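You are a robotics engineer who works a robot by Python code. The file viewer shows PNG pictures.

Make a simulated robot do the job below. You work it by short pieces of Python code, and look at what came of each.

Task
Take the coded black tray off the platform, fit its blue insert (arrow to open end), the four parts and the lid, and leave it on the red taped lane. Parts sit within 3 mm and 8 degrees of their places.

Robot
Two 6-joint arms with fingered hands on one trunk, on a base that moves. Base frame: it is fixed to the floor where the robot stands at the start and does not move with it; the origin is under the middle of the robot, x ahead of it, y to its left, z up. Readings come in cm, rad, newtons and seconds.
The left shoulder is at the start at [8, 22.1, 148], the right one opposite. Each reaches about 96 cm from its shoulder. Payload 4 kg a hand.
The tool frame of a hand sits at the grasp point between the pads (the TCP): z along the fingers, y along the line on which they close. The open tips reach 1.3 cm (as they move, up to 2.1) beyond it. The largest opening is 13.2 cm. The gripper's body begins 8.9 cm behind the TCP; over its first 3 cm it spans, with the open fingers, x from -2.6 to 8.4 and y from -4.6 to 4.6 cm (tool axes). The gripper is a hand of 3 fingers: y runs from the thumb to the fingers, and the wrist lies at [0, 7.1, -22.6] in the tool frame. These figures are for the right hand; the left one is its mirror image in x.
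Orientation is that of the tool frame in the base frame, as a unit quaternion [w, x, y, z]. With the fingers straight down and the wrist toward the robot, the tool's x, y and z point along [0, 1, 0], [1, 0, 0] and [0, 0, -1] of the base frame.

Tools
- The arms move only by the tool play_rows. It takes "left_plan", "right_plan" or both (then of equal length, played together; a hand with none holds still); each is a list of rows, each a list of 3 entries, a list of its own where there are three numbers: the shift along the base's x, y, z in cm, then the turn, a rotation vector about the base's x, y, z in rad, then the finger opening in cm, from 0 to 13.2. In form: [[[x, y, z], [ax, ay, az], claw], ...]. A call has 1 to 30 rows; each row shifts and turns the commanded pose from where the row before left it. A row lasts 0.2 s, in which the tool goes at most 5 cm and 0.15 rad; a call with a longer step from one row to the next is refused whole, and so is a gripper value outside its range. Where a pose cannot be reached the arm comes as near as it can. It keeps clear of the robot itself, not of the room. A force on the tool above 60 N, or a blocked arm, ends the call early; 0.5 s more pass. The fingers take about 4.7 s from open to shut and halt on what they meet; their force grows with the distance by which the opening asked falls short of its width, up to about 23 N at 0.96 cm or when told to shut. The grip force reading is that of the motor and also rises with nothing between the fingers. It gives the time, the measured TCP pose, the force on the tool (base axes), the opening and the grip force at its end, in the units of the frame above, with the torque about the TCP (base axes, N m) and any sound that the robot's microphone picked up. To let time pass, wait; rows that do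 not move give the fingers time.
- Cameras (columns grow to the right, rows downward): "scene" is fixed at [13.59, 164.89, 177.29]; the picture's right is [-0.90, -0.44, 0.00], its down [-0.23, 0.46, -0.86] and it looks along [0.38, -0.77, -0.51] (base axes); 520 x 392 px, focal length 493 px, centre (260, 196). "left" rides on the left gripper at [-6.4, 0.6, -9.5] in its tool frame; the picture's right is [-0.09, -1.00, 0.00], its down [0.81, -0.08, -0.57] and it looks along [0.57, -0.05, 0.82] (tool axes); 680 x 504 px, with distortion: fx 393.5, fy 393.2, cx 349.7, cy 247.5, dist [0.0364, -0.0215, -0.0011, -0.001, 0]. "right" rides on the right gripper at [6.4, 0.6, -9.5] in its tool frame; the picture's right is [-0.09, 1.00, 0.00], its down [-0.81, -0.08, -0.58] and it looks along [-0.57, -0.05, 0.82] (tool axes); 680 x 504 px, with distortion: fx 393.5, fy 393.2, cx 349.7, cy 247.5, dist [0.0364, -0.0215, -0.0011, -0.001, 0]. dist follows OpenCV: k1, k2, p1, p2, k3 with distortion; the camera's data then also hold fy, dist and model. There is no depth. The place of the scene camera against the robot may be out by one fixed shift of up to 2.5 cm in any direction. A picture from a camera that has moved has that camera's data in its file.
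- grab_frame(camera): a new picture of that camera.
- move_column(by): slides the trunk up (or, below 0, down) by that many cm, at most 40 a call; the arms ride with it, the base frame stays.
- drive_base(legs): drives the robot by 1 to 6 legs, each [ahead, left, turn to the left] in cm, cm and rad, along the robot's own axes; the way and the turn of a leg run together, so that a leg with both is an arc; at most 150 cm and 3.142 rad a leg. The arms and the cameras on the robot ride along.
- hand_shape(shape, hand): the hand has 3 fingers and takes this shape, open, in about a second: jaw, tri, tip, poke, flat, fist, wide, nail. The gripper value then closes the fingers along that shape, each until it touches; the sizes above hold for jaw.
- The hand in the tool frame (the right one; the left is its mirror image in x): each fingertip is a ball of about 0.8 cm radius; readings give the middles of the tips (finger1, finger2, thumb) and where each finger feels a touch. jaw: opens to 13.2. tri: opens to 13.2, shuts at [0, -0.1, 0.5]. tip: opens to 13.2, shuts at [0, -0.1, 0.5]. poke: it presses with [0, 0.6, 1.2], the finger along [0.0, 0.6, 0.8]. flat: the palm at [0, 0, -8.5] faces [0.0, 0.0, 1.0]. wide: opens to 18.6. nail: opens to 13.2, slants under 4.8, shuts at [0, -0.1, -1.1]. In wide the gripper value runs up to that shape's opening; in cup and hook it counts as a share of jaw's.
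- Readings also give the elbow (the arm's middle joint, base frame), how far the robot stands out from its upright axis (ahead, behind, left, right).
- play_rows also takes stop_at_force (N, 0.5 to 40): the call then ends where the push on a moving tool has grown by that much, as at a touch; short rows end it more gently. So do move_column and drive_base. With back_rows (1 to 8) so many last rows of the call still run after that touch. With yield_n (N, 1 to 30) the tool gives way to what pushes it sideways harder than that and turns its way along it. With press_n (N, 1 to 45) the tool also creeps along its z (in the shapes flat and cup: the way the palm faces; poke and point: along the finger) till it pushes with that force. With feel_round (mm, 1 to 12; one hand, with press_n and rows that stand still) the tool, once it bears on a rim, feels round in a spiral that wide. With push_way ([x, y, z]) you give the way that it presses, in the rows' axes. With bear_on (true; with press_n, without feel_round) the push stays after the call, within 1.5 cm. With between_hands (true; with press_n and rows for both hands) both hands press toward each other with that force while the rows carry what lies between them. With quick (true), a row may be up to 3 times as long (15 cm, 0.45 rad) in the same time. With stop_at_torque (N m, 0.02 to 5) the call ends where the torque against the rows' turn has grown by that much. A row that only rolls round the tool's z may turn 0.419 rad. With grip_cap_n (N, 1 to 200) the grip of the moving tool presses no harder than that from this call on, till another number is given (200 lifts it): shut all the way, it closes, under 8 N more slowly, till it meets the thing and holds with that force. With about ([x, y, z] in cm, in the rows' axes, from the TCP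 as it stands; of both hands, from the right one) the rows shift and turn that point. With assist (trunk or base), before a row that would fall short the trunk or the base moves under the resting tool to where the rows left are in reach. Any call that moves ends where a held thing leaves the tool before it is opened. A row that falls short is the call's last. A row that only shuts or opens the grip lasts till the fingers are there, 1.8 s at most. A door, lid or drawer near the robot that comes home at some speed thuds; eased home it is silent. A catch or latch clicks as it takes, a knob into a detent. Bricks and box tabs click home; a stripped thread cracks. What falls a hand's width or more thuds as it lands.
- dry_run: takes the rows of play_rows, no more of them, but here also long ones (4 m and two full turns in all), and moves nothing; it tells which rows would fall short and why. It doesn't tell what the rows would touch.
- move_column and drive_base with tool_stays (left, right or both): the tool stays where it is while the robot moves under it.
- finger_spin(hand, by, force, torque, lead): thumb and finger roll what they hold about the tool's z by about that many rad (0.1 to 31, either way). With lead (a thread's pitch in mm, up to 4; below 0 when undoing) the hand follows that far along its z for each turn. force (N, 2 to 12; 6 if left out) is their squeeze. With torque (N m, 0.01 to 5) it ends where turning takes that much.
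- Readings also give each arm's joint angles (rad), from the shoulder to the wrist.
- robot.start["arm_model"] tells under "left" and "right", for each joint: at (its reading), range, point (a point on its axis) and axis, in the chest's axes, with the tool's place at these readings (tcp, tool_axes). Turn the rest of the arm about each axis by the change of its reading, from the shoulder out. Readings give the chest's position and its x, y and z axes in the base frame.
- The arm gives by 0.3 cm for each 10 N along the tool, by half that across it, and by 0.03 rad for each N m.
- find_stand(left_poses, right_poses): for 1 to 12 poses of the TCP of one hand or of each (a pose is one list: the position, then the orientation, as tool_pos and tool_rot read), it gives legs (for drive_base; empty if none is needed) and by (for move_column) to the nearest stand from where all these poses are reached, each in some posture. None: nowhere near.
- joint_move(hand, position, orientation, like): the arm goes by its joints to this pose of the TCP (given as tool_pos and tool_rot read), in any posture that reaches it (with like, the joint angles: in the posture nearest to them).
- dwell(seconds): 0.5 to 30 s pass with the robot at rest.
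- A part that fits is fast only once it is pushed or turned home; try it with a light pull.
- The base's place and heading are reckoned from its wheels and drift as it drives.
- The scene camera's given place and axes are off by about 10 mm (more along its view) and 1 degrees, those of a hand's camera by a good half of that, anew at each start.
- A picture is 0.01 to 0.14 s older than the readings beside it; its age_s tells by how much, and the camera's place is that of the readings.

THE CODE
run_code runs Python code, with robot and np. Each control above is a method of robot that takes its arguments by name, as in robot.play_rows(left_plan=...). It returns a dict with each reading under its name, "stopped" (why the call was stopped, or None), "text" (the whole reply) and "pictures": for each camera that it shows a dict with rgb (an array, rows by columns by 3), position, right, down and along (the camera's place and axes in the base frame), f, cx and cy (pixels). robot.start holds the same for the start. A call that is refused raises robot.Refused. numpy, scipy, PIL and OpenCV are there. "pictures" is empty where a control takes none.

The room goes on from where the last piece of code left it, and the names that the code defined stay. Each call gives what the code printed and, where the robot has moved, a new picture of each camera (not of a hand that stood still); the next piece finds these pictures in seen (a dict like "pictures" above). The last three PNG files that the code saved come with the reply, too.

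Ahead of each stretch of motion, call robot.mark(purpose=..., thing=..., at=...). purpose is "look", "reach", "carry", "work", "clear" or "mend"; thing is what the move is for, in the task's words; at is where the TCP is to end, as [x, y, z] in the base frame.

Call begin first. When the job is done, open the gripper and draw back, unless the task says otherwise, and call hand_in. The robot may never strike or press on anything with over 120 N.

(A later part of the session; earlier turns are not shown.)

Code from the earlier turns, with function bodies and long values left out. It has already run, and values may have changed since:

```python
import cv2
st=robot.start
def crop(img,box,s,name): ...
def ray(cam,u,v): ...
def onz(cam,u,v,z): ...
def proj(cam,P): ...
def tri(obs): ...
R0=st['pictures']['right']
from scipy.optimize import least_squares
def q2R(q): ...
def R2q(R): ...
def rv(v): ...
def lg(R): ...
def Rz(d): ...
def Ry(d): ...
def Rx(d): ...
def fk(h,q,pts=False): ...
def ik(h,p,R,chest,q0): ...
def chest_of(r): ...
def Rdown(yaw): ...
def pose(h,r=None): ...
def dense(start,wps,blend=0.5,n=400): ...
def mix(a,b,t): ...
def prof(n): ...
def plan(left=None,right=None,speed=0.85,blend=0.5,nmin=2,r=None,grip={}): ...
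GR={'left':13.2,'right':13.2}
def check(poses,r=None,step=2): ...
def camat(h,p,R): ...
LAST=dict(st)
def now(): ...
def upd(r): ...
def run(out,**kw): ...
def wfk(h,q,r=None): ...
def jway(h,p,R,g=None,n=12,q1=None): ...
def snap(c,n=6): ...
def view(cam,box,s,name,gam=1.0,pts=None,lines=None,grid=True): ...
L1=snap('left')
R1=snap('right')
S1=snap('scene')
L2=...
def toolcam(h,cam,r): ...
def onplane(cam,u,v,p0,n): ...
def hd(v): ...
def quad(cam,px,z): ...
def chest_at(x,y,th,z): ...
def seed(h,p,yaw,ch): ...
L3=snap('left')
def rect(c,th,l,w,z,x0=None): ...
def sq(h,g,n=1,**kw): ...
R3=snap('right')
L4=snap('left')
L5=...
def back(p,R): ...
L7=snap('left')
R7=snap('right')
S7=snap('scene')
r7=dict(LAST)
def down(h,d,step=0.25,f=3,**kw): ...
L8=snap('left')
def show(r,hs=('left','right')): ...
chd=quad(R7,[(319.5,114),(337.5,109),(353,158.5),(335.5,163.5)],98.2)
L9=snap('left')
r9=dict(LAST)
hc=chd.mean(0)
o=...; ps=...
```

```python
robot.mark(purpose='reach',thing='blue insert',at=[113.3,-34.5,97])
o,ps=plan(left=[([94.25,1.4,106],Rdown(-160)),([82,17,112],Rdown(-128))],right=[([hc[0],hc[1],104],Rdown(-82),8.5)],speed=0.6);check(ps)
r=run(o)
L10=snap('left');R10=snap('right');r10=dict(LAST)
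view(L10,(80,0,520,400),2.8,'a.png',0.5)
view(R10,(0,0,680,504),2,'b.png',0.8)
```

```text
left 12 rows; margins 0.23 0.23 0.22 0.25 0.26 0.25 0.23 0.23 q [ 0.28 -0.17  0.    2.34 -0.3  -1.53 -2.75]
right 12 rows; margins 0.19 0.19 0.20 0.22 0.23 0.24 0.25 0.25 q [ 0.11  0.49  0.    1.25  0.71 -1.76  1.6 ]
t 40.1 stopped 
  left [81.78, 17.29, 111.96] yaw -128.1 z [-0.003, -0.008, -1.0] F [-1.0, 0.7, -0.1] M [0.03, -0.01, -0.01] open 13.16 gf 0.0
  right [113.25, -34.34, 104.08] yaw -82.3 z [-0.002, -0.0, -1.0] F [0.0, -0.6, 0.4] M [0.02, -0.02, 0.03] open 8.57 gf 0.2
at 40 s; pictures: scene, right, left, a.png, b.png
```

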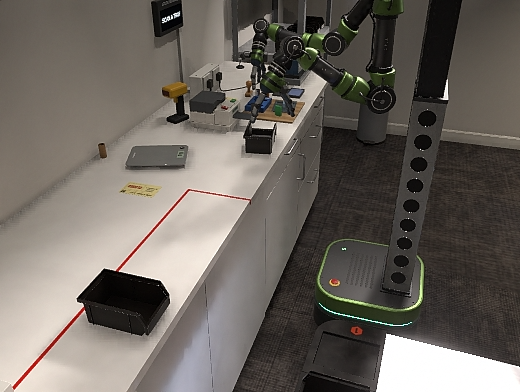

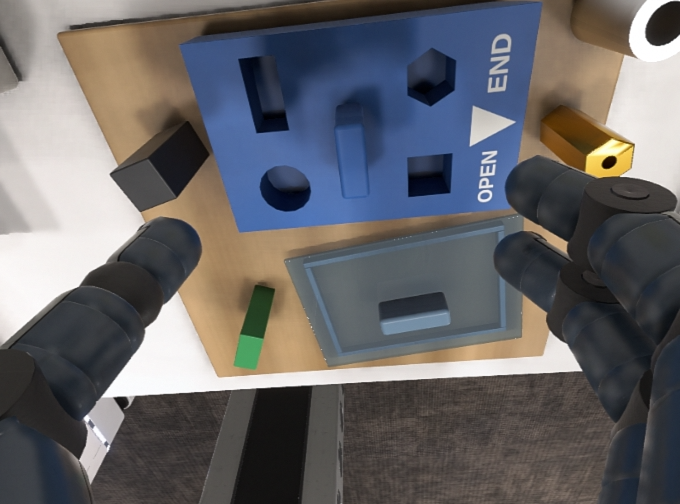

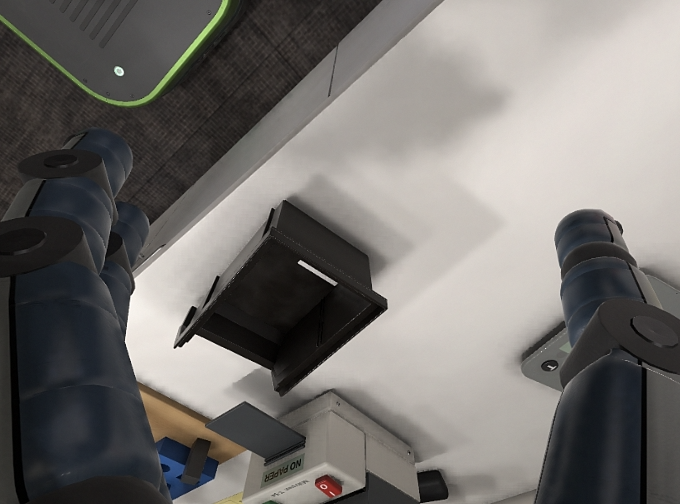

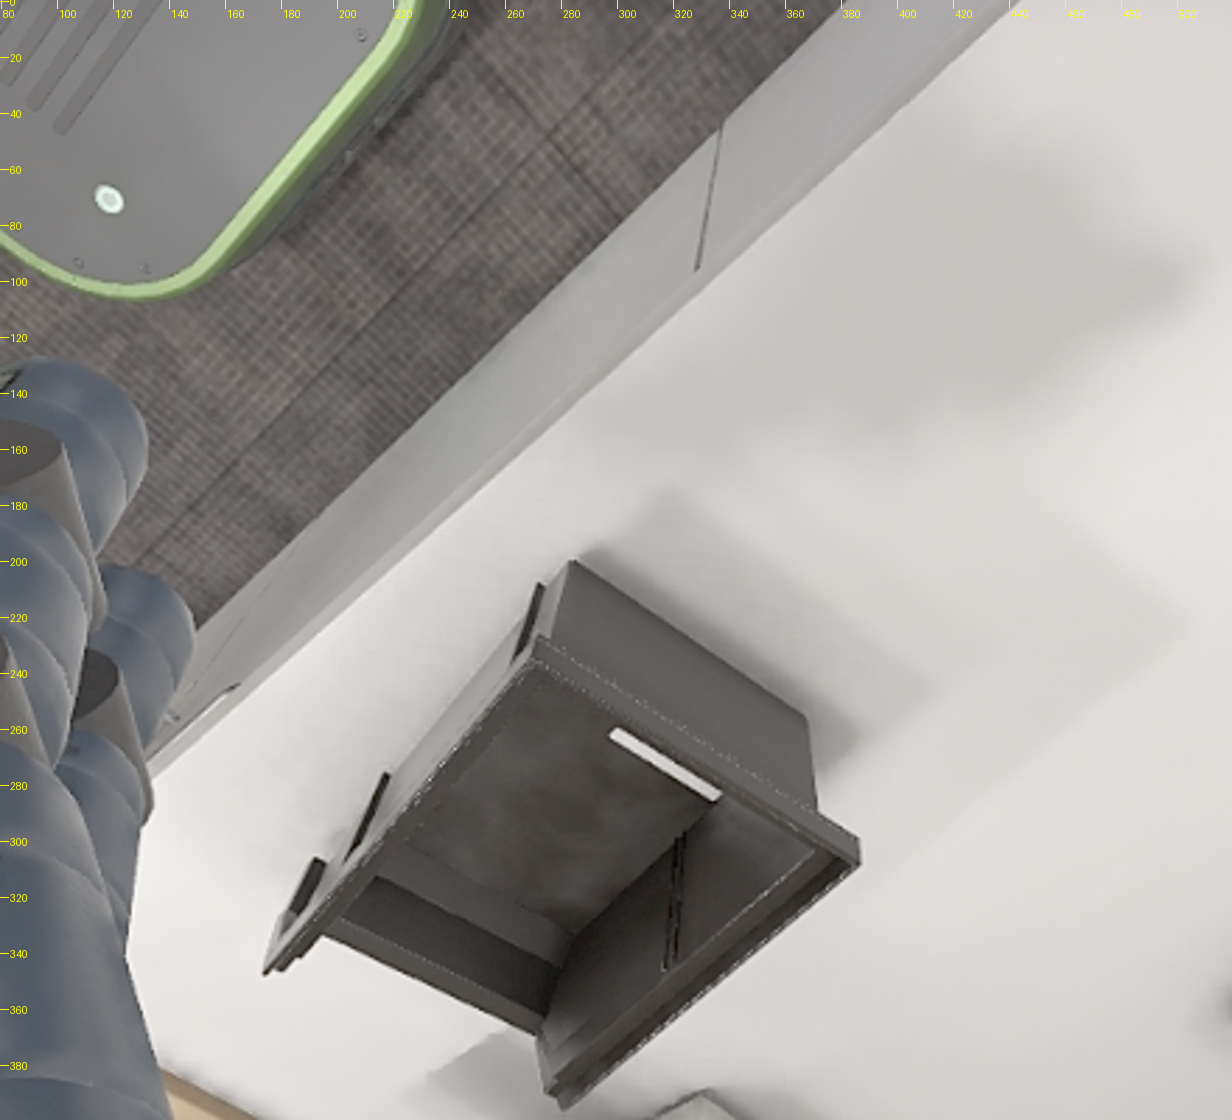

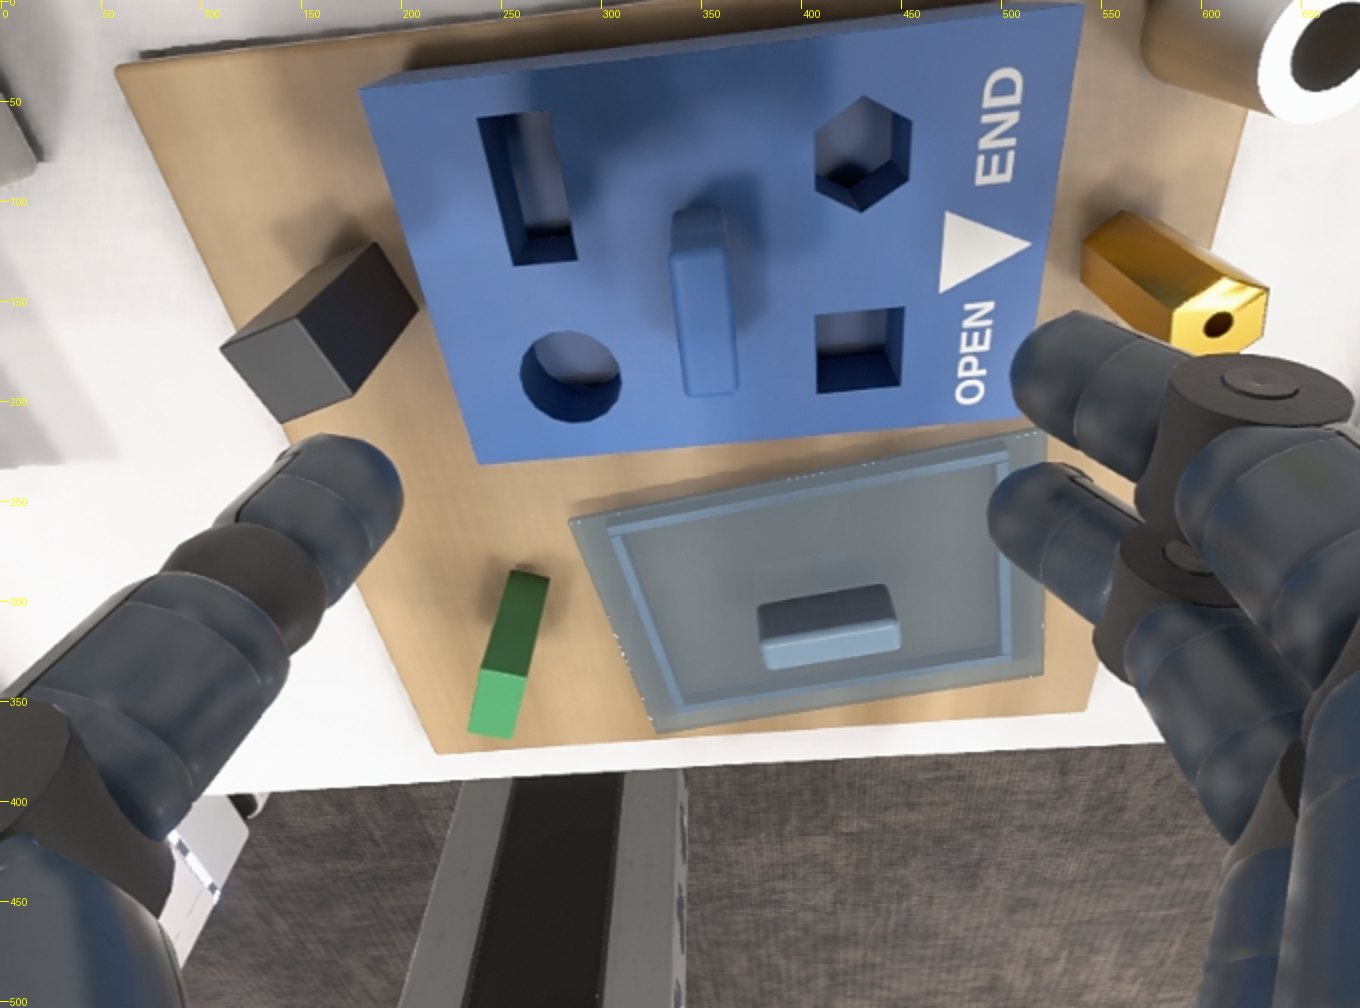

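```python
from scipy.ndimage import map_coordinates,gaussian_filter
def Kof(cam): return np.array([[cam['f'],0,cam['cx']],[0,cam.get('fy',cam['f']),cam['cy']],[0,0,1]])
def undist(cam,px): return cv2.undistortPoints(np.array(px,float).reshape(-1,1,2),Kof(cam),np.array(cam['dist']))[:,0]
def redist(cam,xy):
    xy=np.atleast_2d(xy);return cv2.projectPoints(np.c_[xy,np.ones(len(xy))],np.zeros(3),np.zeros(3),Kof(cam),np.array(cam['dist']))[0][:,0]
def sm(cam):
    if 'sm' not in cam: cam['sm']=gaussian_filter(np.array(cam['rgb'],float),(0.6,0.6,0))
    return cam['sm']
def edge_at(cam,p,n,w=2.5):
    s=np.arange(-w-.5,w+.51,0.1);X=p[None]+s[:,None]*n[None]
    v=np.stack([map_coordinates(sm(cam)[...,c],[X[:,1],X[:,0]],order=1,mode='nearest') for c in range(3)],1)
    g=np.linalg.norm(v[10:]-v[:-10],axis=1);g=gaussian_filter(g,4,mode='nearest');i=np.argmax(g)
    return p+s[i+5]*n,g[i]
def edge_pts(cam,a,b,w=2.5,t0=.15,t1=.85):
    A,B=undist(cam,[a,b]);L=np.linalg.norm(np.array(b)-a)
    P=redist(cam,A+np.linspace(t0,t1,max(6,min(40,int(L/2))))[:,None]*(B-A));d=(np.array(b,float)-a)/L;n=np.array([-d[1],d[0]])
    return np.array([edge_at(cam,p,n,w)[0] for p in P])
def fitline(cam,P):
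    U=undist(cam,P)*400;vx,vy,x0,y0=cv2.fitLine(U.astype(np.float32),cv2.DIST_WELSCH,0.5,1e-3,1e-4).ravel()
    return np.array([-vy,vx,(vy*x0-vx*y0)/400])
def refine(cam,px,w=2.5):
    px=np.array(px,float);n=len(px)
    for it in range(2):
        Ls=[fitline(cam,edge_pts(cam,px[i],px[(i+1)%n],w if it==0 else 1.5)) for i in range(n)]
        c=[np.cross(Ls[i-1],Ls[i]) for i in range(n)];px=redist(cam,np.array([k[:2]/k[2] for k in c],float))
    return px
F7={'ins':[(214,78.5),(447.5,6),(464,155.7),(270,205)],'prect':[(252.5,81),(275.3,74.5),(292.6,124),(271.3,129.8)],'psq':[(379.3,129.5),(411,121),(416,151),(386,158.8)],
'phex':[(380,50.3),(398.2,55.5),(401.8,76),(387.3,90.2),(369.8,85),(365,65.5)],'black':[(181.5,171),(204.7,156.7),(225,180.5),(202.8,195)],'green':[(281.4,281.3),(299,282.3),(297,310),(280.3,308.8)],
'lid':[(306.2,224),(480.4,159.5),(506,263.8),(354.3,310.4)],'arrow':[(416.7,84),(451,90.7),(422,114.5)]}
F10={'ins':[(180,44.3),(541,1),(517,208.5),(239.5,232)],'prect':[(238.5,58.3),(274,54.7),(288.5,130),(256.5,132.5)],'psq':[(407,156.8),(452,153.3),(450.5,192.7),(408,196.3)],
'phex':[(432,47),(455.5,60.5),(454.5,89.3),(431,105.8),(407.3,94),(407,64)],'black':[(110,174),(149,158),(176,197),(141,211)],'green':[(240,334),(263,337.3),(256,368.8),(234,366)],
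'arrow':[(473,105),(515.7,121.3),(469.3,146.2)]}
F7={k:refine(R7,v) for k,v in F7.items()};F10={k:refine(R10,v) for k,v in F10.items()}
for k in F10:
    T=[tri([(R7,*a),(R10,*b)]) for a,b in zip(F7[k],F10[k])];c=np.array([t[0] for t in T]);n=len(c)
    print(k,c.mean(0),'z',c[:,2],'err',np.round([t[1][0] for t in T],2),[(round(float(np.linalg.norm(c[(i+1)%n]-c[i])),2),round(hd(c[(i+1)%n]-c[i]),1)) for i in range(n)])
def sphere(cam,c,r=0.8):
    d=np.array(c)-cam['position'];d/=np.linalg.norm(d);a=np.cross(d,[0.3,0.2,1]);a/=np.linalg.norm(a);b=np.cross(d,a)
    return [c+r*(np.cos(t)*a+np.sin(t)*b) for t in np.linspace(0,2*np.pi,25)]
def tips(h,r):
    p,R,_=pose(h,r);return [p+R@np.array(t) for t in r[h+'_fingertips']]
view(R10,(100,130,620,330),2.7,'a.png',0.7,lines=[sphere(R10,t) for t in tips('right',r10)])
view(R7,(20,130,680,330),2.1,'b.png',0.7,lines=[sphere(R7,t) for t in tips('right',r7)])
view(L10,(20,110,680,330),2.1,'c.png',0.7,lines=[sphere(L10,t) for t in tips('left',r10)])
for cam,r_ in ((R0,st),(R7,r7),(R10,r10)):
    t=toolcam('right',cam,r_);print(np.round(t['position'],3).tolist(),np.round(t['along'],4).tolist(),np.round(t['right'],4).tolist())
```

```text
ins [113.26 -34.86  94.96] z [93.74 95.69 95.69 94.73] err [0.06 0.03 0.06 0.04] [(15.14, -81.0), (9.03, -171.5), (14.73, 100.2), (9.4, 10.5)]
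prect [115.71 -31.54  99.28] z [109.32  98.14  95.27  94.39] err [0.   0.02 0.05 0.05] [(11.43, 141.7), (4.65, 178.7), (2.0, 106.3), (16.43, -28.6)]
psq [111.68 -38.38  95.61] z [95.62 95.67 95.66 95.51] err [0.06 0.04 0.06 0.05] [(2.13, -81.5), (2.12, -171.8), (2.09, 100.0), (2.17, 9.2)]
phex [116.16 -37.71  95.84] z [95.88 95.88 95.8  95.75 95.65 96.11] err [0.04 0.03 0.04 0.04 0.05 0.04] [(1.16, -111.9), (1.18, -171.3), (1.16, 128.5), (1.13, 69.6), (1.34, 10.3), (1.18, -53.4)]
black [111.27 -25.1   96.95] z [96.88 96.7  97.03 97.21] err [0.01 0.02 0.02 0.01] [(2.02, -73.4), (1.96, -150.1), (1.96, 112.6), (2.17, 30.4)]
green [100.09 -28.64  97.13] z [97.15 96.95 97.19 97.22] err [0.04 0.04 0.05 0.04] [(1.53, -112.5), (2.82, 164.2), (1.42, 74.6), (2.99, -14.2)]
arrow [114.27 -40.52  95.73] z [95.84 95.67 95.68] err [0.04 0.04 0.05] [(2.28, -107.5), (2.23, 123.5), (1.94, 9.1)]
[6.402, 0.566, -9.162] [-0.5735, -0.0543, 0.8174] [-0.0944, 0.9956, -0.0002]
[6.493, 0.64, -9.467] [-0.5727, -0.0546, 0.818] [-0.0942, 0.9955, 0.0004]
[6.519, 0.679, -9.353] [-0.5731, -0.0515, 0.8179] [-0.0922, 0.9957, -0.0019]
at 40 s; pictures: a.png, b.png, c.png
```

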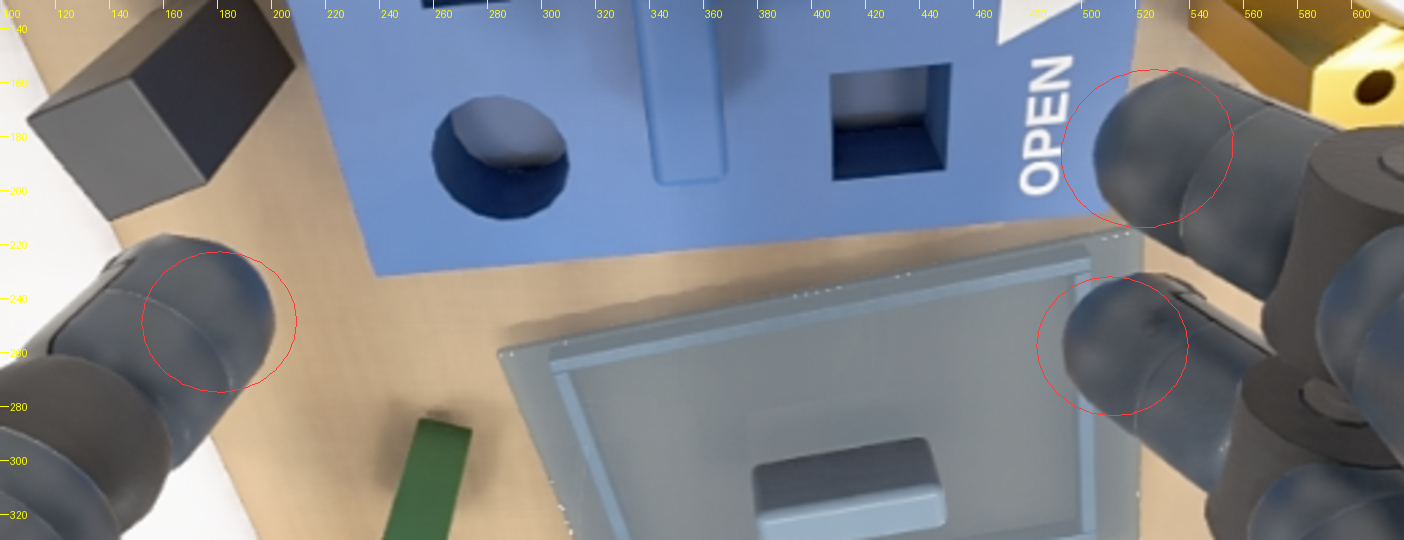

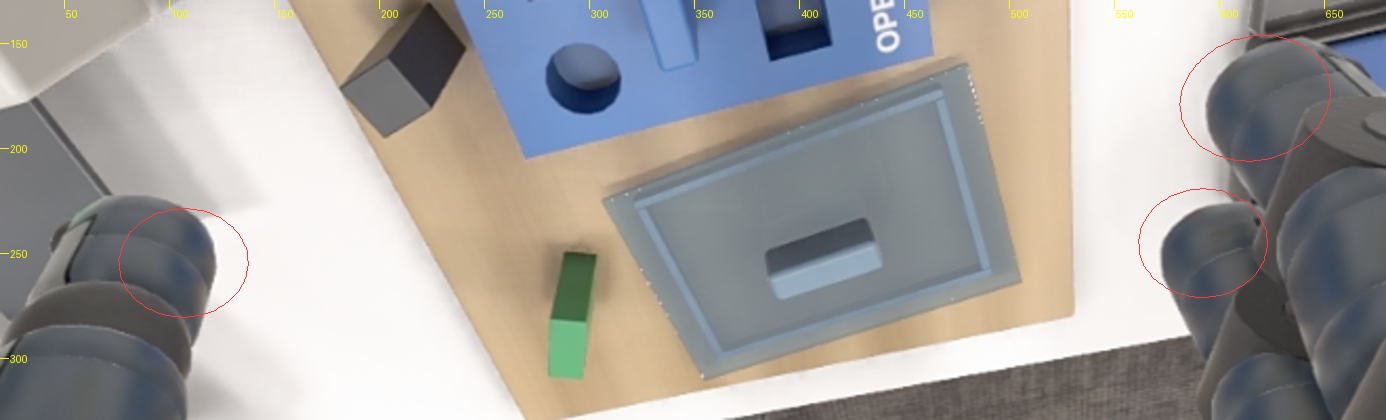

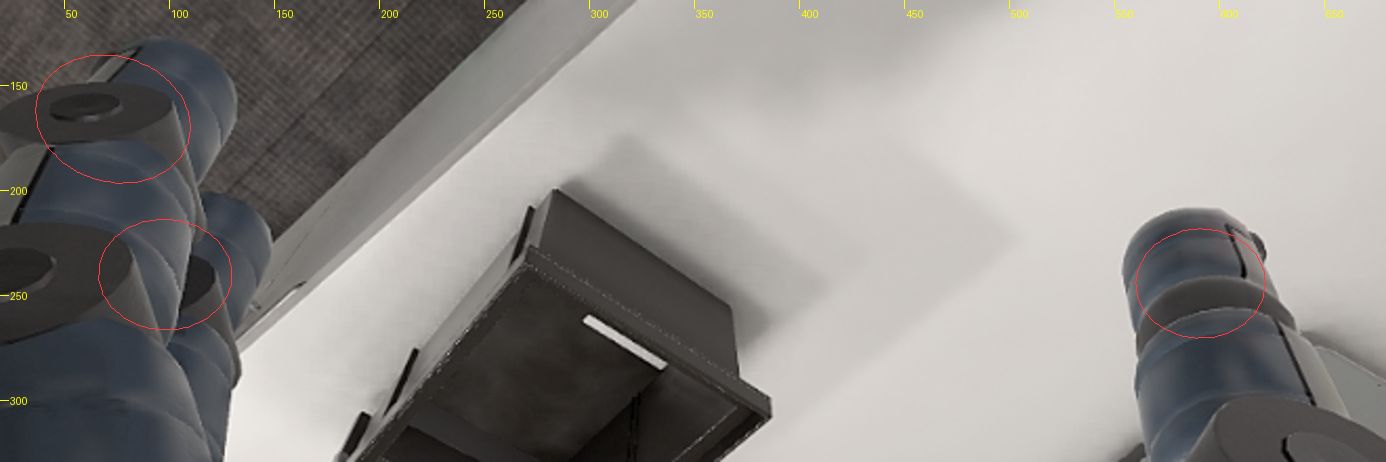

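```python
for c in (L4,L5,L8,L9): print(c['position'].tolist(),c['along'].tolist(),c['right'].tolist())
for i in range(3): print(robot.grab_frame(camera='right')['pictures']['right']['position'].tolist())
view(L10,(165,190,395,405),5.5,'a.png',0.45)
view(L9,(140,110,530,410),3.5,'b.png',0.4)
view(L3,(195,60,520,310),4.2,'c.png',0.4)
```

```text
[29.73, 63.94, 80.69] [0.5587, 0.1162, -0.8212] [-0.201, 0.9795, 0.0019]
[29.72, 63.91, 80.68] [0.5587, 0.116, -0.8212] [-0.2013, 0.9795, 0.0015]
[91.73, 7.39, 107.59] [0.2309, -0.5259, -0.8186] [0.9181, 0.3963, 0.0044]
[91.75, 7.25, 107.56] [0.2311, -0.5262, -0.8183] [0.9182, 0.3959, 0.0048]
[119.82, -34.14, 113.42]
[119.82, -34.14, 113.42]
[119.82, -34.14, 113.42]
at 40 s; pictures: a.png, b.png, c.png
```

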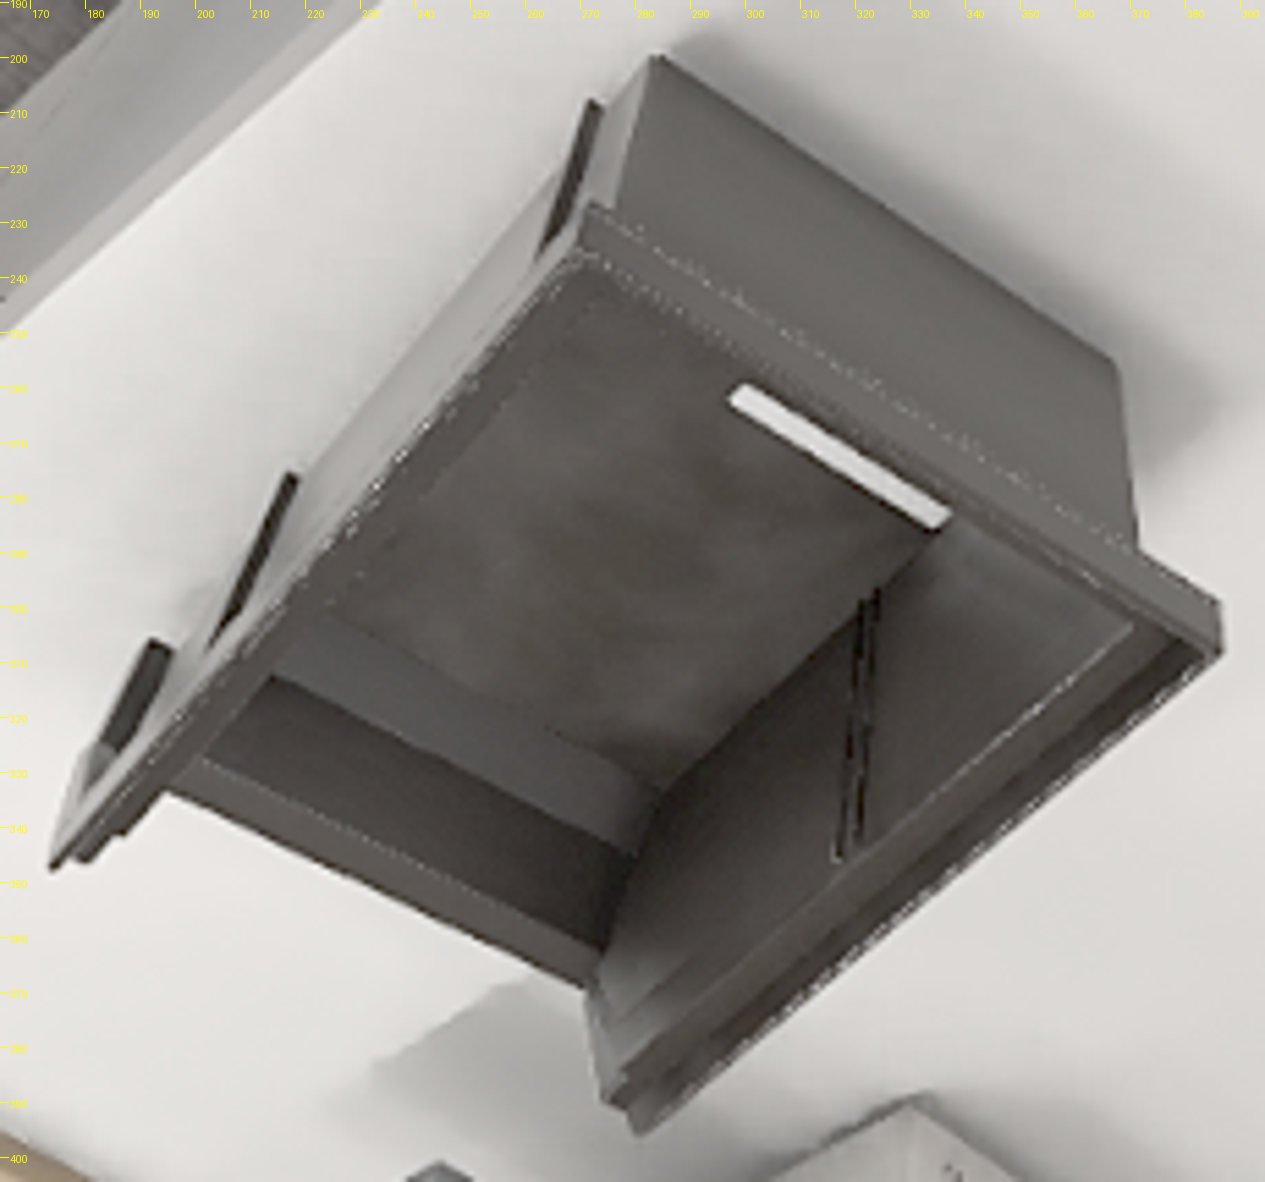

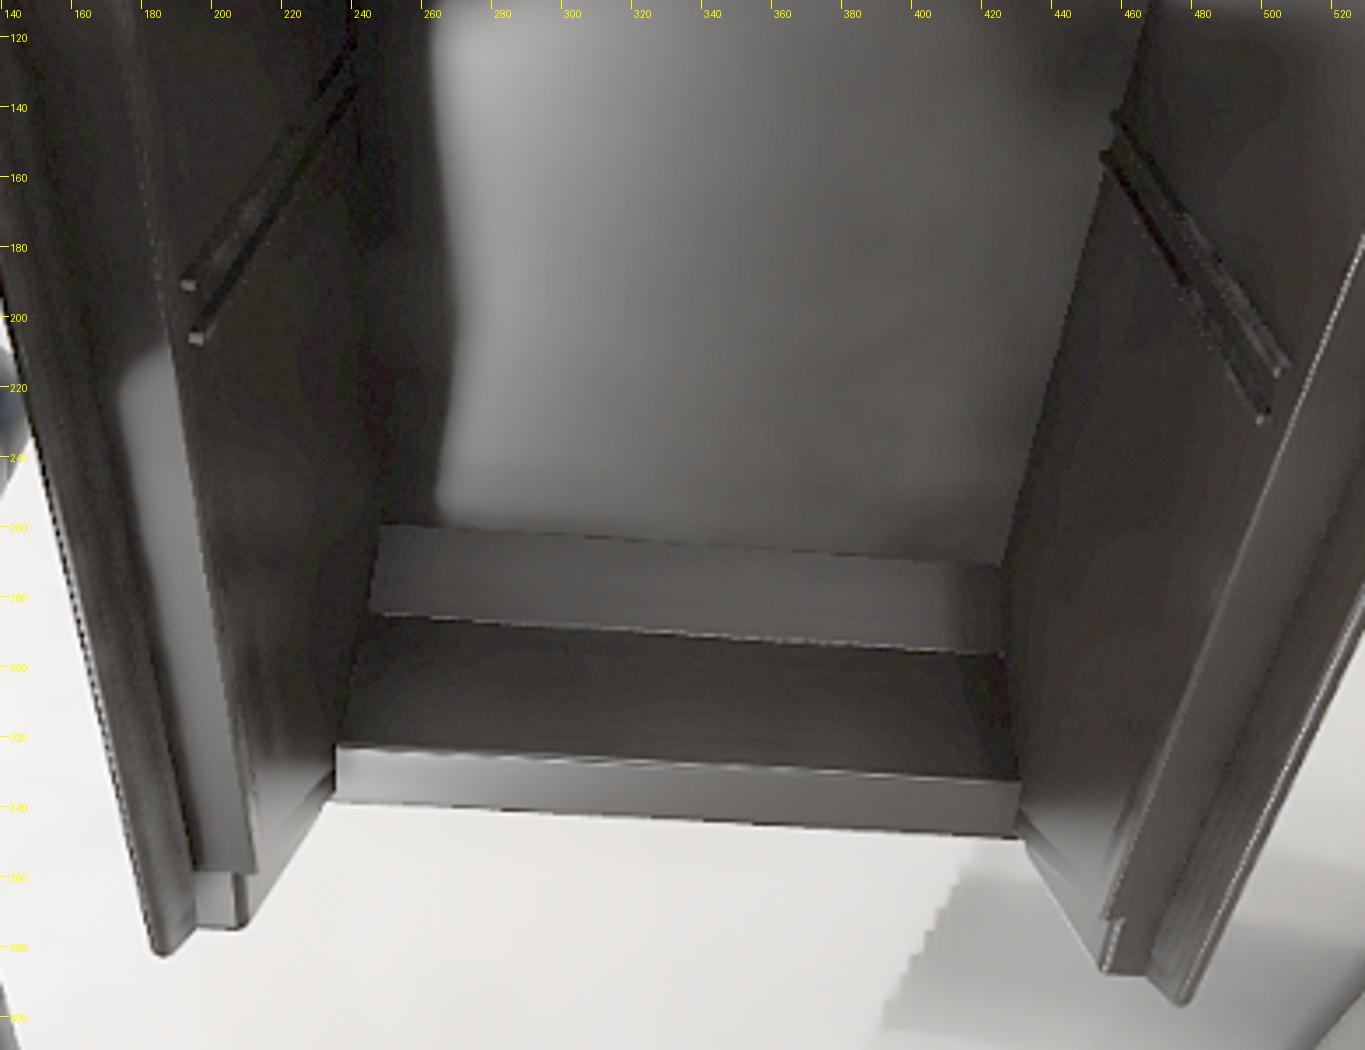

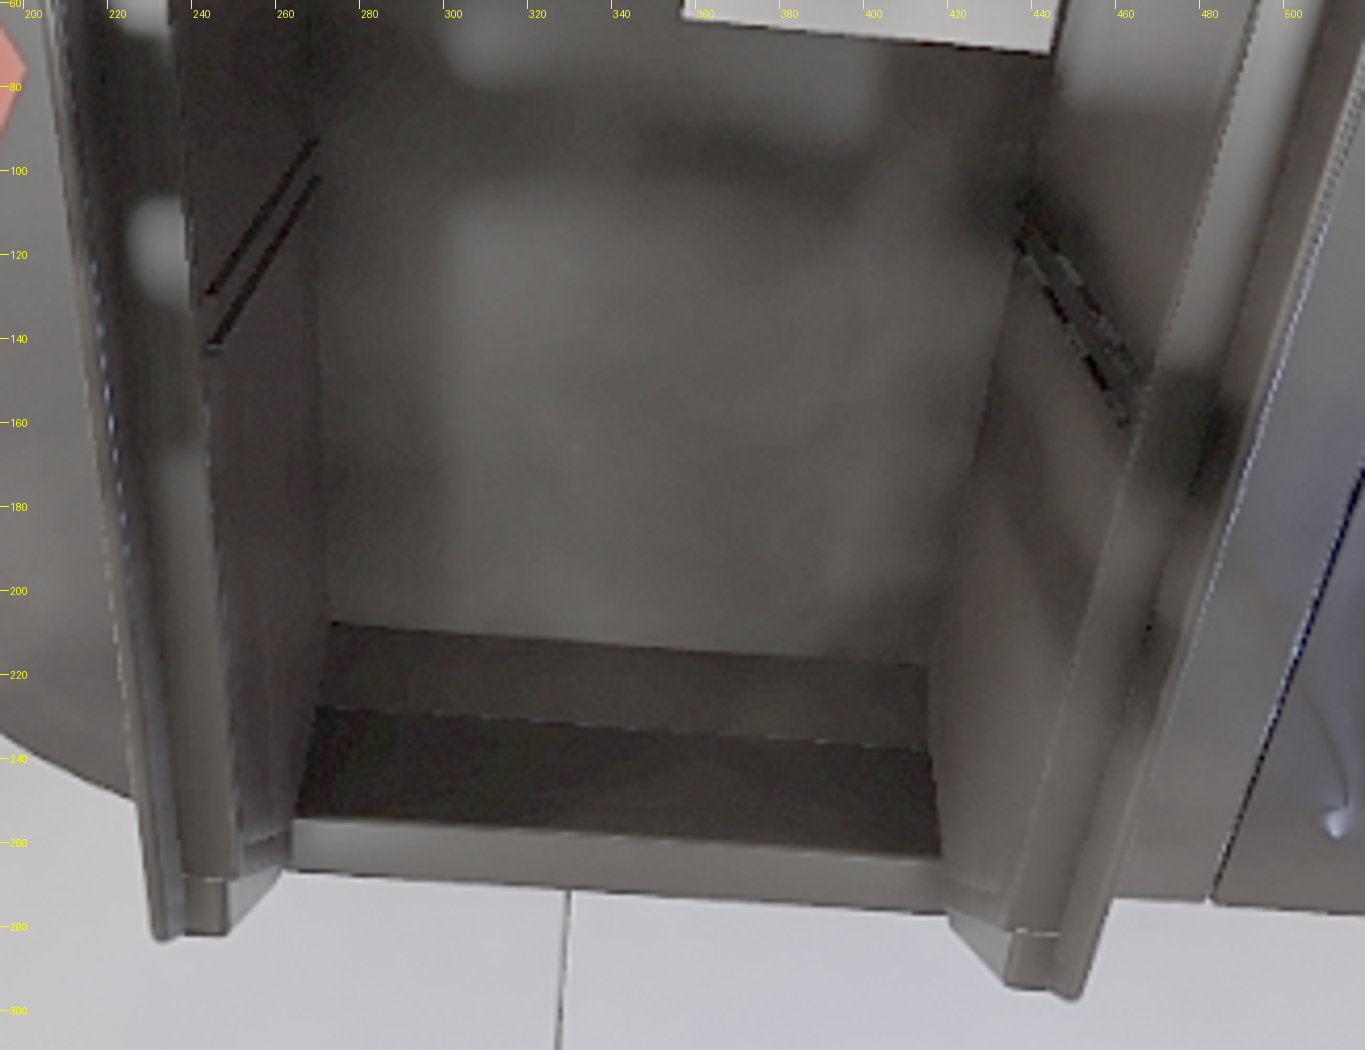

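```python
def nomcam(h):
    s=1 if h=='right' else -1
    al=np.array([-0.5735*s,-0.0540,0.8174]);ri=np.array([-0.0938,0.9956*s,0]);al/=np.linalg.norm(al);ri-=al*(ri@al);ri/=np.linalg.norm(ri)
    return np.array([6.42*s,0.6,-9.48]),np.stack([ri,np.cross(al,ri),al],1)
def camR(c):
    u,_,vt=np.linalg.svd(np.stack([c['right'],c['down'],c['along']],1));return u@vt
def withpose(c,p,R):
    d=dict(c);d['position']=p;d['right'],d['down'],d['along']=R.T;return d
HE={'right':np.array([-.34,0,.49,0,0,0.]),'left':np.array([0,.2,-.68,0,0,0.])}
def tcam(h,c,he=None):
    he=HE[h] if he is None else he;p,R=nomcam(h);return withpose(c,p+he[:3],rv(he[3:]/100)@R)
def toolfromcam(h,c):
    p,R=nomcam(h);Rt=camR(c)@R.T;return c['position']-Rt@p,Rt
def tipedges(h,c,tipsxyz,angs):
    t=tcam(h,c);out=[]
    for T,a0 in zip(tipsxyz,angs):
        T=np.array(T);cc=proj(t,T)[0];S=proj(t,sphere(t,T))
        for s in S[:-1]:
            d=s-cc;a=np.degrees(np.arctan2(-d[1],d[0]))
            if abs((a-a0+180)%360-180)<58:
                e,g=edge_at(c,s,d/np.linalg.norm(d),5)
                if g>8: out.append((T,undist(c,[e])[0]))
    return out
OPENT={'right':[[1.2,7.4,.52],[-1.2,7.4,.52],[0,-7.5,.43]],'left':[[-1.2,7.4,.52],[1.2,7.4,.52],[0,-7.5,.43]]}
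TE={'right':tipedges('right',R1,OPENT['right'],[170,170,10])+tipedges('right',R10,r10['right_fingertips'],[175,175,10]),'left':tipedges('left',L1,OPENT['left'],[15,15,165])+tipedges('left',L10,OPENT['left'],[15,15,165])}
def tipres(h,he):
    p,R=nomcam(h);p=p+he[:3];R=rv(he[3:]/100)@R
    T=np.array([t for t,_ in TE[h]]);D=np.array([[*x,1] for _,x in TE[h]])@R.T;D/=np.linalg.norm(D,axis=1)[:,None]
    return np.linalg.norm(np.cross(T-p,D),axis=1)-0.8
for h in HE:
    s=least_squares(lambda x:np.r_[tipres(h,x)/0.05,x[:3]/.5,x[3:]/.6],HE[h],loss='soft_l1');HE[h]=s.x;print(h,s.x,len(TE[h]),np.std(tipres(h,s.x)))
class BA:
    def __init__(s): s.v={};s.pri={};s.terms=[]
    def var(s,k,x,sig=None,mu=None):
        s.v[k]=np.atleast_1d(np.array(x,float))
        if sig is not None: s.pri[k]=(s.v[k].copy() if mu is None else np.array(mu,float),np.array(sig,float))
    def solve(s,free=None,terms=None):
        ks=free or list(s.v);ix=np.cumsum([0]+[len(s.v[k]) for k in ks]);terms=terms or s.terms
        def un(x): return {**s.v,**{k:x[a:b] for k,a,b in zip(ks,ix,ix[1:])}}
        def f(x):
            v=un(x);return np.concatenate([np.ravel(t(v)) for _,t in terms]+[(v[k]-s.pri[k][0])/s.pri[k][1] for k in ks if k in s.pri])
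        o=least_squares(f,np.concatenate([s.v[k] for k in ks]),loss='soft_l1',f_scale=2,max_nfev=40);s.v=un(o.x)
        C=np.sqrt(np.diag(np.linalg.pinv(o.jac.T@o.jac)));s.sd={k:C[a:b] for k,a,b in zip(ks,ix,ix[1:])}
        print('rms',{n:round(float(np.sqrt(np.mean(np.ravel(t(s.v))**2))),2) for n,t in terms})
ba=BA();VW={}
for h in HE:
    ba.var('he'+h,HE[h],[.5]*3+[.6]*3,np.zeros(6));ba.terms.append(('tips'+h,lambda v,h=h:tipres(h,v['he'+h])/0.08))
def addview(n,h,c,r=None):
    p,R=toolfromcam(h,c)
    if r is not None:
        p2,R2,_=pose(h,r);p=(p+p2)/2;R=rv(.5*lg(R2@R.T))@R
    VW[n]=(h,c,p,R);ba.var('d'+n,np.zeros(6),[.07]*3+[.15]*3)
def vtool(n,v=None):
    v=v or ba.v;h,c,p,R=VW[n];d=v['d'+n];return p+d[:3],rv(d[3:]/100)@R
NC={h:nomcam(h) for h in HE}
def vpose(n,v=None):
    v=v or ba.v;h=VW[n][0];p,R=vtool(n,v);he=v['he'+h];pc,Rc=NC[h];return p+R@(pc+he[:3]),R@rv(he[3:]/100)@Rc
def vcam(n): return withpose(VW[n][1],*vpose(n))
def pres(n,v,X,U):
    p,R=vpose(n,v);Y=(X-p)@R;return (Y[:,:2]/Y[:,2:]-U)*393
def xf(P,X): return np.array(X,float)@Rz(P[3]).T+P[:3]
TM={'rimF':[15.1,5.6,7.5],'rimB':[0,5.6,7.5],'lipI':[16.5,4.8,4],'kink':[16.5,4.8,1.2],'ramp':[15.3,4.8,.2],'ledgeF':[14.3,4.8,6.8],'ledgeB':[1.2,4.8,6.8],'labA':[6,.2,.2],'labB':[6,4.7,.2],'bot':[1,5,0],'rib':[8.5,4.7,6]}
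for k,x in TM.items(): ba.var(k,x,[2,2,2])
ba.var('rimB',TM['rimB'],[.001,2,2]);ba.var('bot',TM['bot'],[2,2,.001])
ba.terms.append(('eq',lambda v:np.r_[v['rimF'][1:]-v['rimB'][1:],v['ledgeF'][1:]-v['ledgeB'][1:],v['labA'][[0,2]]-v['labB'][[0,2]]]/0.02))
ba.var('tray0',[27.6,64.3,64.3,6.1]);ba.var('tray1',[91.7,9.2,91.3,-72])
def trayobs(n,tk,obs,sig=0.8):
    U=undist(VW[n][1],[o[2] for o in obs])
    ba.terms.append((n+tk,lambda v:pres(n,v,xf(v[tk],[v[k]*[1,s,1] for k,s,_ in obs]),U)/sig))
addview('L2','left',L2);addview('L3','left',L3);addview('L9','left',L9,r9);addview('L10','left',L10,r10)
trayobs('L2','tray0',[('rimF',-1,(224.5,286)),('rimF',1,(328,320.3)),('rimB',-1,(286.5,166.3)),('rimB',1,(412.3,224.3)),('lipI',1,(318.5,294)),('labA',1,(322.8,195)),('labB',1,(363.2,213.7)),('bot',-1,(299.5,133)),('bot',1,(391,178))])
trayobs('L3','tray0',[('rimF',-1,(231,283)),('rimF',1,(452,297)),('lipI',-1,(264.7,254)),('lipI',1,(418.5,263.5)),('kink',-1,(270,227.5)),('kink',1,(415.7,238)),('ramp',-1,(273,207.7)),('ramp',1,(415.2,218)),('ledgeF',-1,(251.5,268.5)),('ledgeF',1,(433.7,280.5)),('labA',1,(356.7,63.5)),('labB',1,(444.7,72.3)),('rib',-1,(245,143)),('rib',1,(461.7,161))])
trayobs('L9','tray1',[('rimF',-1,(183,382)),('rimF',1,(480,396.5)),('lipI',-1,(235.5,322.5)),('lipI',1,(431,333)),('kink',-1,(245,284.5)),('kink',1,(426,296.5)),('ramp',-1,(248.3,259.3)),('ramp',1,(425.7,271)),('ledgeF',-1,(212.5,358.5)),('ledgeF',1,(454.5,371)),('labA',1,(355,87.5)),('labB',1,(468.5,97.5)),('rib',-1,(195.7,206)),('rib',1,(499.7,229.3))])
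trayobs('L10','tray1',[('rimF',-1,(173.3,347.5)),('rimF',1,(281,396)),('rimB',-1,(270,235)),('rimB',1,(387,308)),('lipI',1,(274,363.5)),('kink',1,(280,345)),('ramp',1,(284.5,333)),('ledgeF',1,(275.5,385)),('ledgeB',1,(370.5,303.5)),('labA',1,(296.5,262)),('labB',1,(334.3,286)),('bot',-1,(283.3,199)),('bot',1,(367.5,255)),('rib',1,(317,345.7))])
import time;t0=time.time();ba.solve();print(time.time()-t0)
for k in ba.v: print(k,ba.v[k],ba.sd[k])
```

```text
right [-0.24  0.02  0.63  0.26 -0.03 -0.52] 38 0.04370949120376323
left [ 0.02  0.07 -0.83 -0.39  0.09 -0.56] 46 0.031561158439487876
rms {'tipsright': 0.55, 'tipsleft': 0.43, 'eq': 0.12, 'L2tray0': 0.37, 'L3tray0': 0.35, 'L9tray1': 0.38, 'L10tray1': 0.6}
0.34656691551208496
heright [-0.24  0.02  0.62  0.26 -0.01 -0.42] [0.07 0.08 0.05 0.51 0.59 0.45]
heleft [ 0.03  0.2  -0.83  0.4   0.07 -0.8 ] [0.04 0.04 0.04 0.2  0.29 0.26]
rimF [15.12  5.53  7.79] [0.08 0.04 0.15]
rimB [0.   5.53 7.79] [0.   0.04 0.15]
lipI [16.32  4.68  3.59] [0.19 0.07 0.22]
kink [15.84  4.69  1.45] [0.19 0.07 0.25]
ramp [15.    4.67  0.37] [0.19 0.07 0.26]
ledgeF [14.87  4.7   6.9 ] [0.15 0.06 0.18]
ledgeB [1.03 4.71 6.9 ] [0.12 0.07 0.18]
labA [ 6.11 -0.04  0.2 ] [0.08 0.03 0.19]
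labB [6.11 4.62 0.2 ] [0.08 0.05 0.19]
bot [ 1.19  4.84 -0.  ] [0.09 0.05 0.  ]
rib [8.48 4.68 6.4 ] [0.09 0.06 0.19]
tray0 [27.38 64.2  64.7   6.79] [0.09 0.08 0.22 0.2 ]
tray1 [ 91.45   9.59  91.62 -71.59] [0.08 0.08 0.2  0.19]
dL2 [-0.01 -0.04  0.01 -0.02 -0.04 -0.01] [0.06 0.06 0.06 0.14 0.14 0.14]
dL3 [ 0.01  0.04 -0.01  0.07 -0.01 -0.01] [0.06 0.06 0.06 0.15 0.15 0.14]
dL9 [-0.02  0.01  0.02  0.02 -0.01 -0.03] [0.06 0.06 0.06 0.14 0.14 0.14]
dL10 [ 0.02 -0.01 -0.02  0.03  0.01  0.04] [0.06 0.06 0.06 0.14 0.14 0.14]
at 40 s; pictures: none, as the robot has not moved
```

```python
def ref2(cam,px,w=1.2):
    px=np.array(px,float);n=len(px)
    Ls=[fitline(cam,edge_pts(cam,px[i],px[(i+1)%n],w)) for i in range(n)]
    q=redist(cam,np.array([k[:2]/k[2] for k in [np.cross(Ls[i-1],Ls[i]) for i in range(n)]],float))
    bad=np.linalg.norm(q-px,axis=1)>1.0;q[bad]=px[bad];return q
M7={'ins':[(214,78.5),(447.5,6),(464,155.7),(270,205)],'prect':[(252.3,80.7),(275,74.2),(292.3,123.8),(271,129.5)],'psq':[(379,129.2),(410.7,120.8),(415.7,150.8),(385.7,158.5)],
'phex':[(379.7,50.1),(398,55.3),(401.5,75.8),(387,90),(369.5,84.8),(364.7,65.3)],'black':[(181.3,170.8),(204.4,156.5),(224.7,180.3),(202.5,194.8)],'green':[(281.1,281),(298.7,282),(296.7,309.8),(280,308.6)],
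'lid':[(306,223.8),(480.1,159.3),(505.7,263.6),(354,310.2)],'arrow':[(416.4,83.8),(450.7,90.5),(421.7,114.3)],'hand':[(319.5,114),(337.5,109),(353,158.5),(335.3,163.5)],
'brass':[(513,89.3),(531,90.5),(534.7,108.5),(520,123.3),(502.7,122.3),(499,105.2)],'knob':[(385,261),(435,242.5),(440,256),(391,272.5)]}
M10={'ins':[(179.7,44),(541,1),None,(239.2,231.7)],'prect':[(238.2,58),(273.7,54.4),(288.2,129.7),(256.2,132.2)],'psq':[(406.7,156.5),(451.7,153),(450.2,192.4),(407.7,196)],
'phex':[(431.7,46.8),(455.2,60.2),(454.2,89),(430.7,105.5),(407,93.7),(406.7,63.7)],'black':[(109.7,173.7),(148.7,157.7),(175.7,196.7),(140.7,210.7)],'green':[(239.7,333.7),(262.7,337),(255.7,368.5),(233.7,365.7)],
'arrow':[(472.7,104.7),(515.4,121),(469,146)],'lid':[(283.7,259.5),(523.3,214),(521.3,337),(327.7,366)],'hand':[(333.7,126),(364,122.5),(369.5,196.5),(342,199)],'knob':[(379,321),(449.7,310),(450,324.5),(384,335)]}
M10['ins'][2]=(517,208.5)
G7={k:(ref2(R7,v) if k not in('hand','knob') else np.array(v)) for k,v in M7.items()};G10={k:(ref2(R10,v) if k not in('hand','knob') else np.array(v)) for k,v in M10.items()}
def box4(cx,cy,l,w,z=0): return np.array([[cx-l/2,cy+w/2,z],[cx+l/2,cy+w/2,z],[cx+l/2,cy-w/2,z],[cx-l/2,cy-w/2,z]])
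def hex6(cx,cy,af,z=0): return np.array([[cx+af/3**.5*np.cos(a),cy+af/3**.5*np.sin(a),z] for a in np.radians([90,30,-30,-90,-150,150])])
SH={'ins':lambda v:box4(0,0,*v['ins']),'prect':lambda v:box4(*v['prect']),'psq':lambda v:box4(*v['psq'][:2],v['psq'][2],v['psq'][2]),'phex':lambda v:hex6(*v['phex']),
'arrow':lambda v:np.array([[v['arrow'][0],v['arrow'][1],0],[v['arrow'][2],0,0],[v['arrow'][0],-v['arrow'][1],0]]),'hand':lambda v:box4(v['hand'][0],0,*v['hand'][1:]),
'black':lambda v:box4(0,0,v['black'][0],v['black'][0]),'green':lambda v:box4(0,0,*v['green']),'brass':lambda v:hex6(0,0,v['brass'][0]),'lid':lambda v:box4(0,0,*v['lid']),'knob':lambda v:box4(v['knob'][0],0,*v['knob'][1:])}
for k,x in {'ins':[14.4,9.1],'prect':[-4,2,1.6,3.3],'psq':[3,-2,2.2],'phex':[3,2,2],'arrow':[4.8,1,6.7],'hand':[-.5,1.1,3.2,3],'black':[2],'green':[1.4,3],'brass':[1.8],'lid':[14,10.5],'knob':[0,4,1.4,2]}.items(): ba.var(k,x,np.ones(len(x))*2)
for k,x in {'Pins':[113.2,-35,95.2,-82],'Pblack':[111.3,-25.2,97.3,-62],'Pgreen':[100,-28.6,97.3,-105],'Pbrass':[113.7,-45,97.3,-70],'Plid':[101,-39,93.7,-75]}.items(): ba.var(k,x,[3,3,3,30])
ba.terms.append(('ztop',lambda v:np.array([v['Pblack'][2]-v['Pbrass'][2],v['Pblack'][2]-v['Pgreen'][2]])/0.1))
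OWN={k:'Pins' for k in ('ins','prect','psq','phex','arrow','hand')};OWN.update(black='Pblack',green='Pgreen',brass='Pbrass',lid='Plid',knob='Plid')
def shapeobs(n,G,own={},sig=0.6,tag=''):
    ks=list(G);I={k:[i for i,p in enumerate(G[k]) if p is not None] for k in ks};U=undist(VW[n][1],[G[k][i] for k in ks for i in I[k]]);ow={**OWN,**own}
    w=np.array([[2 if k in('hand','knob') else 1] for k in ks for i in I[k]])*sig
    ba.terms.append((n+tag,lambda v:pres(n,v,np.concatenate([xf(v[ow[k]],SH[k](v)[I[k]]) for k in ks]),U)/w))
addview('R7','right',R7,r7);addview('R10','right',R10,r10);addview('R1','right',R1);addview('L7','left',L7,r7)
ba.var('dR1',np.zeros(6),[2,2,.15,.2,.2,2])
shapeobs('R7',G7);shapeobs('R10',G10)
shapeobs('R1',{'ins':[None,(245,232.3),(206,202),(311.5,175.5)],'lid':[None,(191,188.3),(112.5,139.3),(222,85.3)],'green':[(300,160),(286.5,160),(284.7,140.3),(298.7,140.3)],'psq':[(255.8,205.5),(243.3,209),(234,201.8),(246.8,198)],'prect':[(319.5,212),(311,214.3),(301,203.3),(310,201)]})
ba.solve()
for k in ['heright','ins','prect','psq','phex','arrow','hand','black','green','brass','lid','knob','Pins','Pblack','Pgreen','Pbrass','Plid','dR1','dR7','dR10']: print(k,ba.v[k],ba.sd[k])
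def loop(X): return np.r_[X,X[:1]]
view(vcam('R10'),(80,0,680,390),2.3,'a.png',0.8,lines=[loop(xf(ba.v[OWN[k]],SH[k](ba.v))) for k in SH])
```

```text
rms {'tipsright': 0.55, 'tipsleft': 0.43, 'eq': 0.12, 'L2tray0': 0.37, 'L3tray0': 0.35, 'L9tray1': 0.38, 'L10tray1': 0.6, 'ztop': 0.52, 'R7': 0.52, 'R10': 1.34, 'R1': 0.82}
heright [-0.3   0.05  0.59  0.55  0.53 -0.52] [0.04 0.06 0.04 0.27 0.28 0.42]
ins [14.27  9.03] [0.16 0.1 ]
prect [-4.19  2.23  1.51  3.12] [0.05 0.03 0.03 0.04]
psq [ 2.97 -2.23  2.1 ] [0.04 0.03 0.03]
phex [2.97 2.25 2.  ] [0.04 0.03 0.03]
arrow [4.79 0.94 6.79] [0.06 0.02 0.08]
hand [-0.58  1.15  3.12  2.86] [0.03 0.04 0.05 0.07]
black [1.94] [0.03]
green [1.34 2.96] [0.03 0.05]
brass [1.84] [0.03]
lid [14.26 10.42] [0.16 0.12]
knob [0.04 4.24 1.32 1.99] [0.04 0.08 0.08 0.06]
Pins [113.25 -35.07  95.07 -81.49] [0.1  0.06 0.25 0.25]
Pblack [111.38 -25.51  97.22 -65.93] [0.13 0.13 0.24 0.57]
Pgreen [ 100.53  -28.86   97.15 -103.25] [0.24 0.11 0.22 0.55]
Pbrass [113.44 -45.12  97.22 -72.07] [0.12 0.13 0.26 0.85]
Plid [101.74 -38.95  93.43 -73.96] [0.22 0.1  0.26 0.26]
dR1 [ 0.43  0.63  0.08 -0.08 -0.06 -0.48] [0.57 0.23 0.12 0.19 0.19 0.31]
dR7 [-0.   -0.03 -0.02 -0.06 -0.03  0.1 ] [0.05 0.06 0.06 0.14 0.14 0.13]
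dR10 [ 0.    0.03  0.01  0.06 -0.03 -0.09] [0.05 0.06 0.07 0.14 0.14 0.13]
at 40 s; pictures: a.png
```

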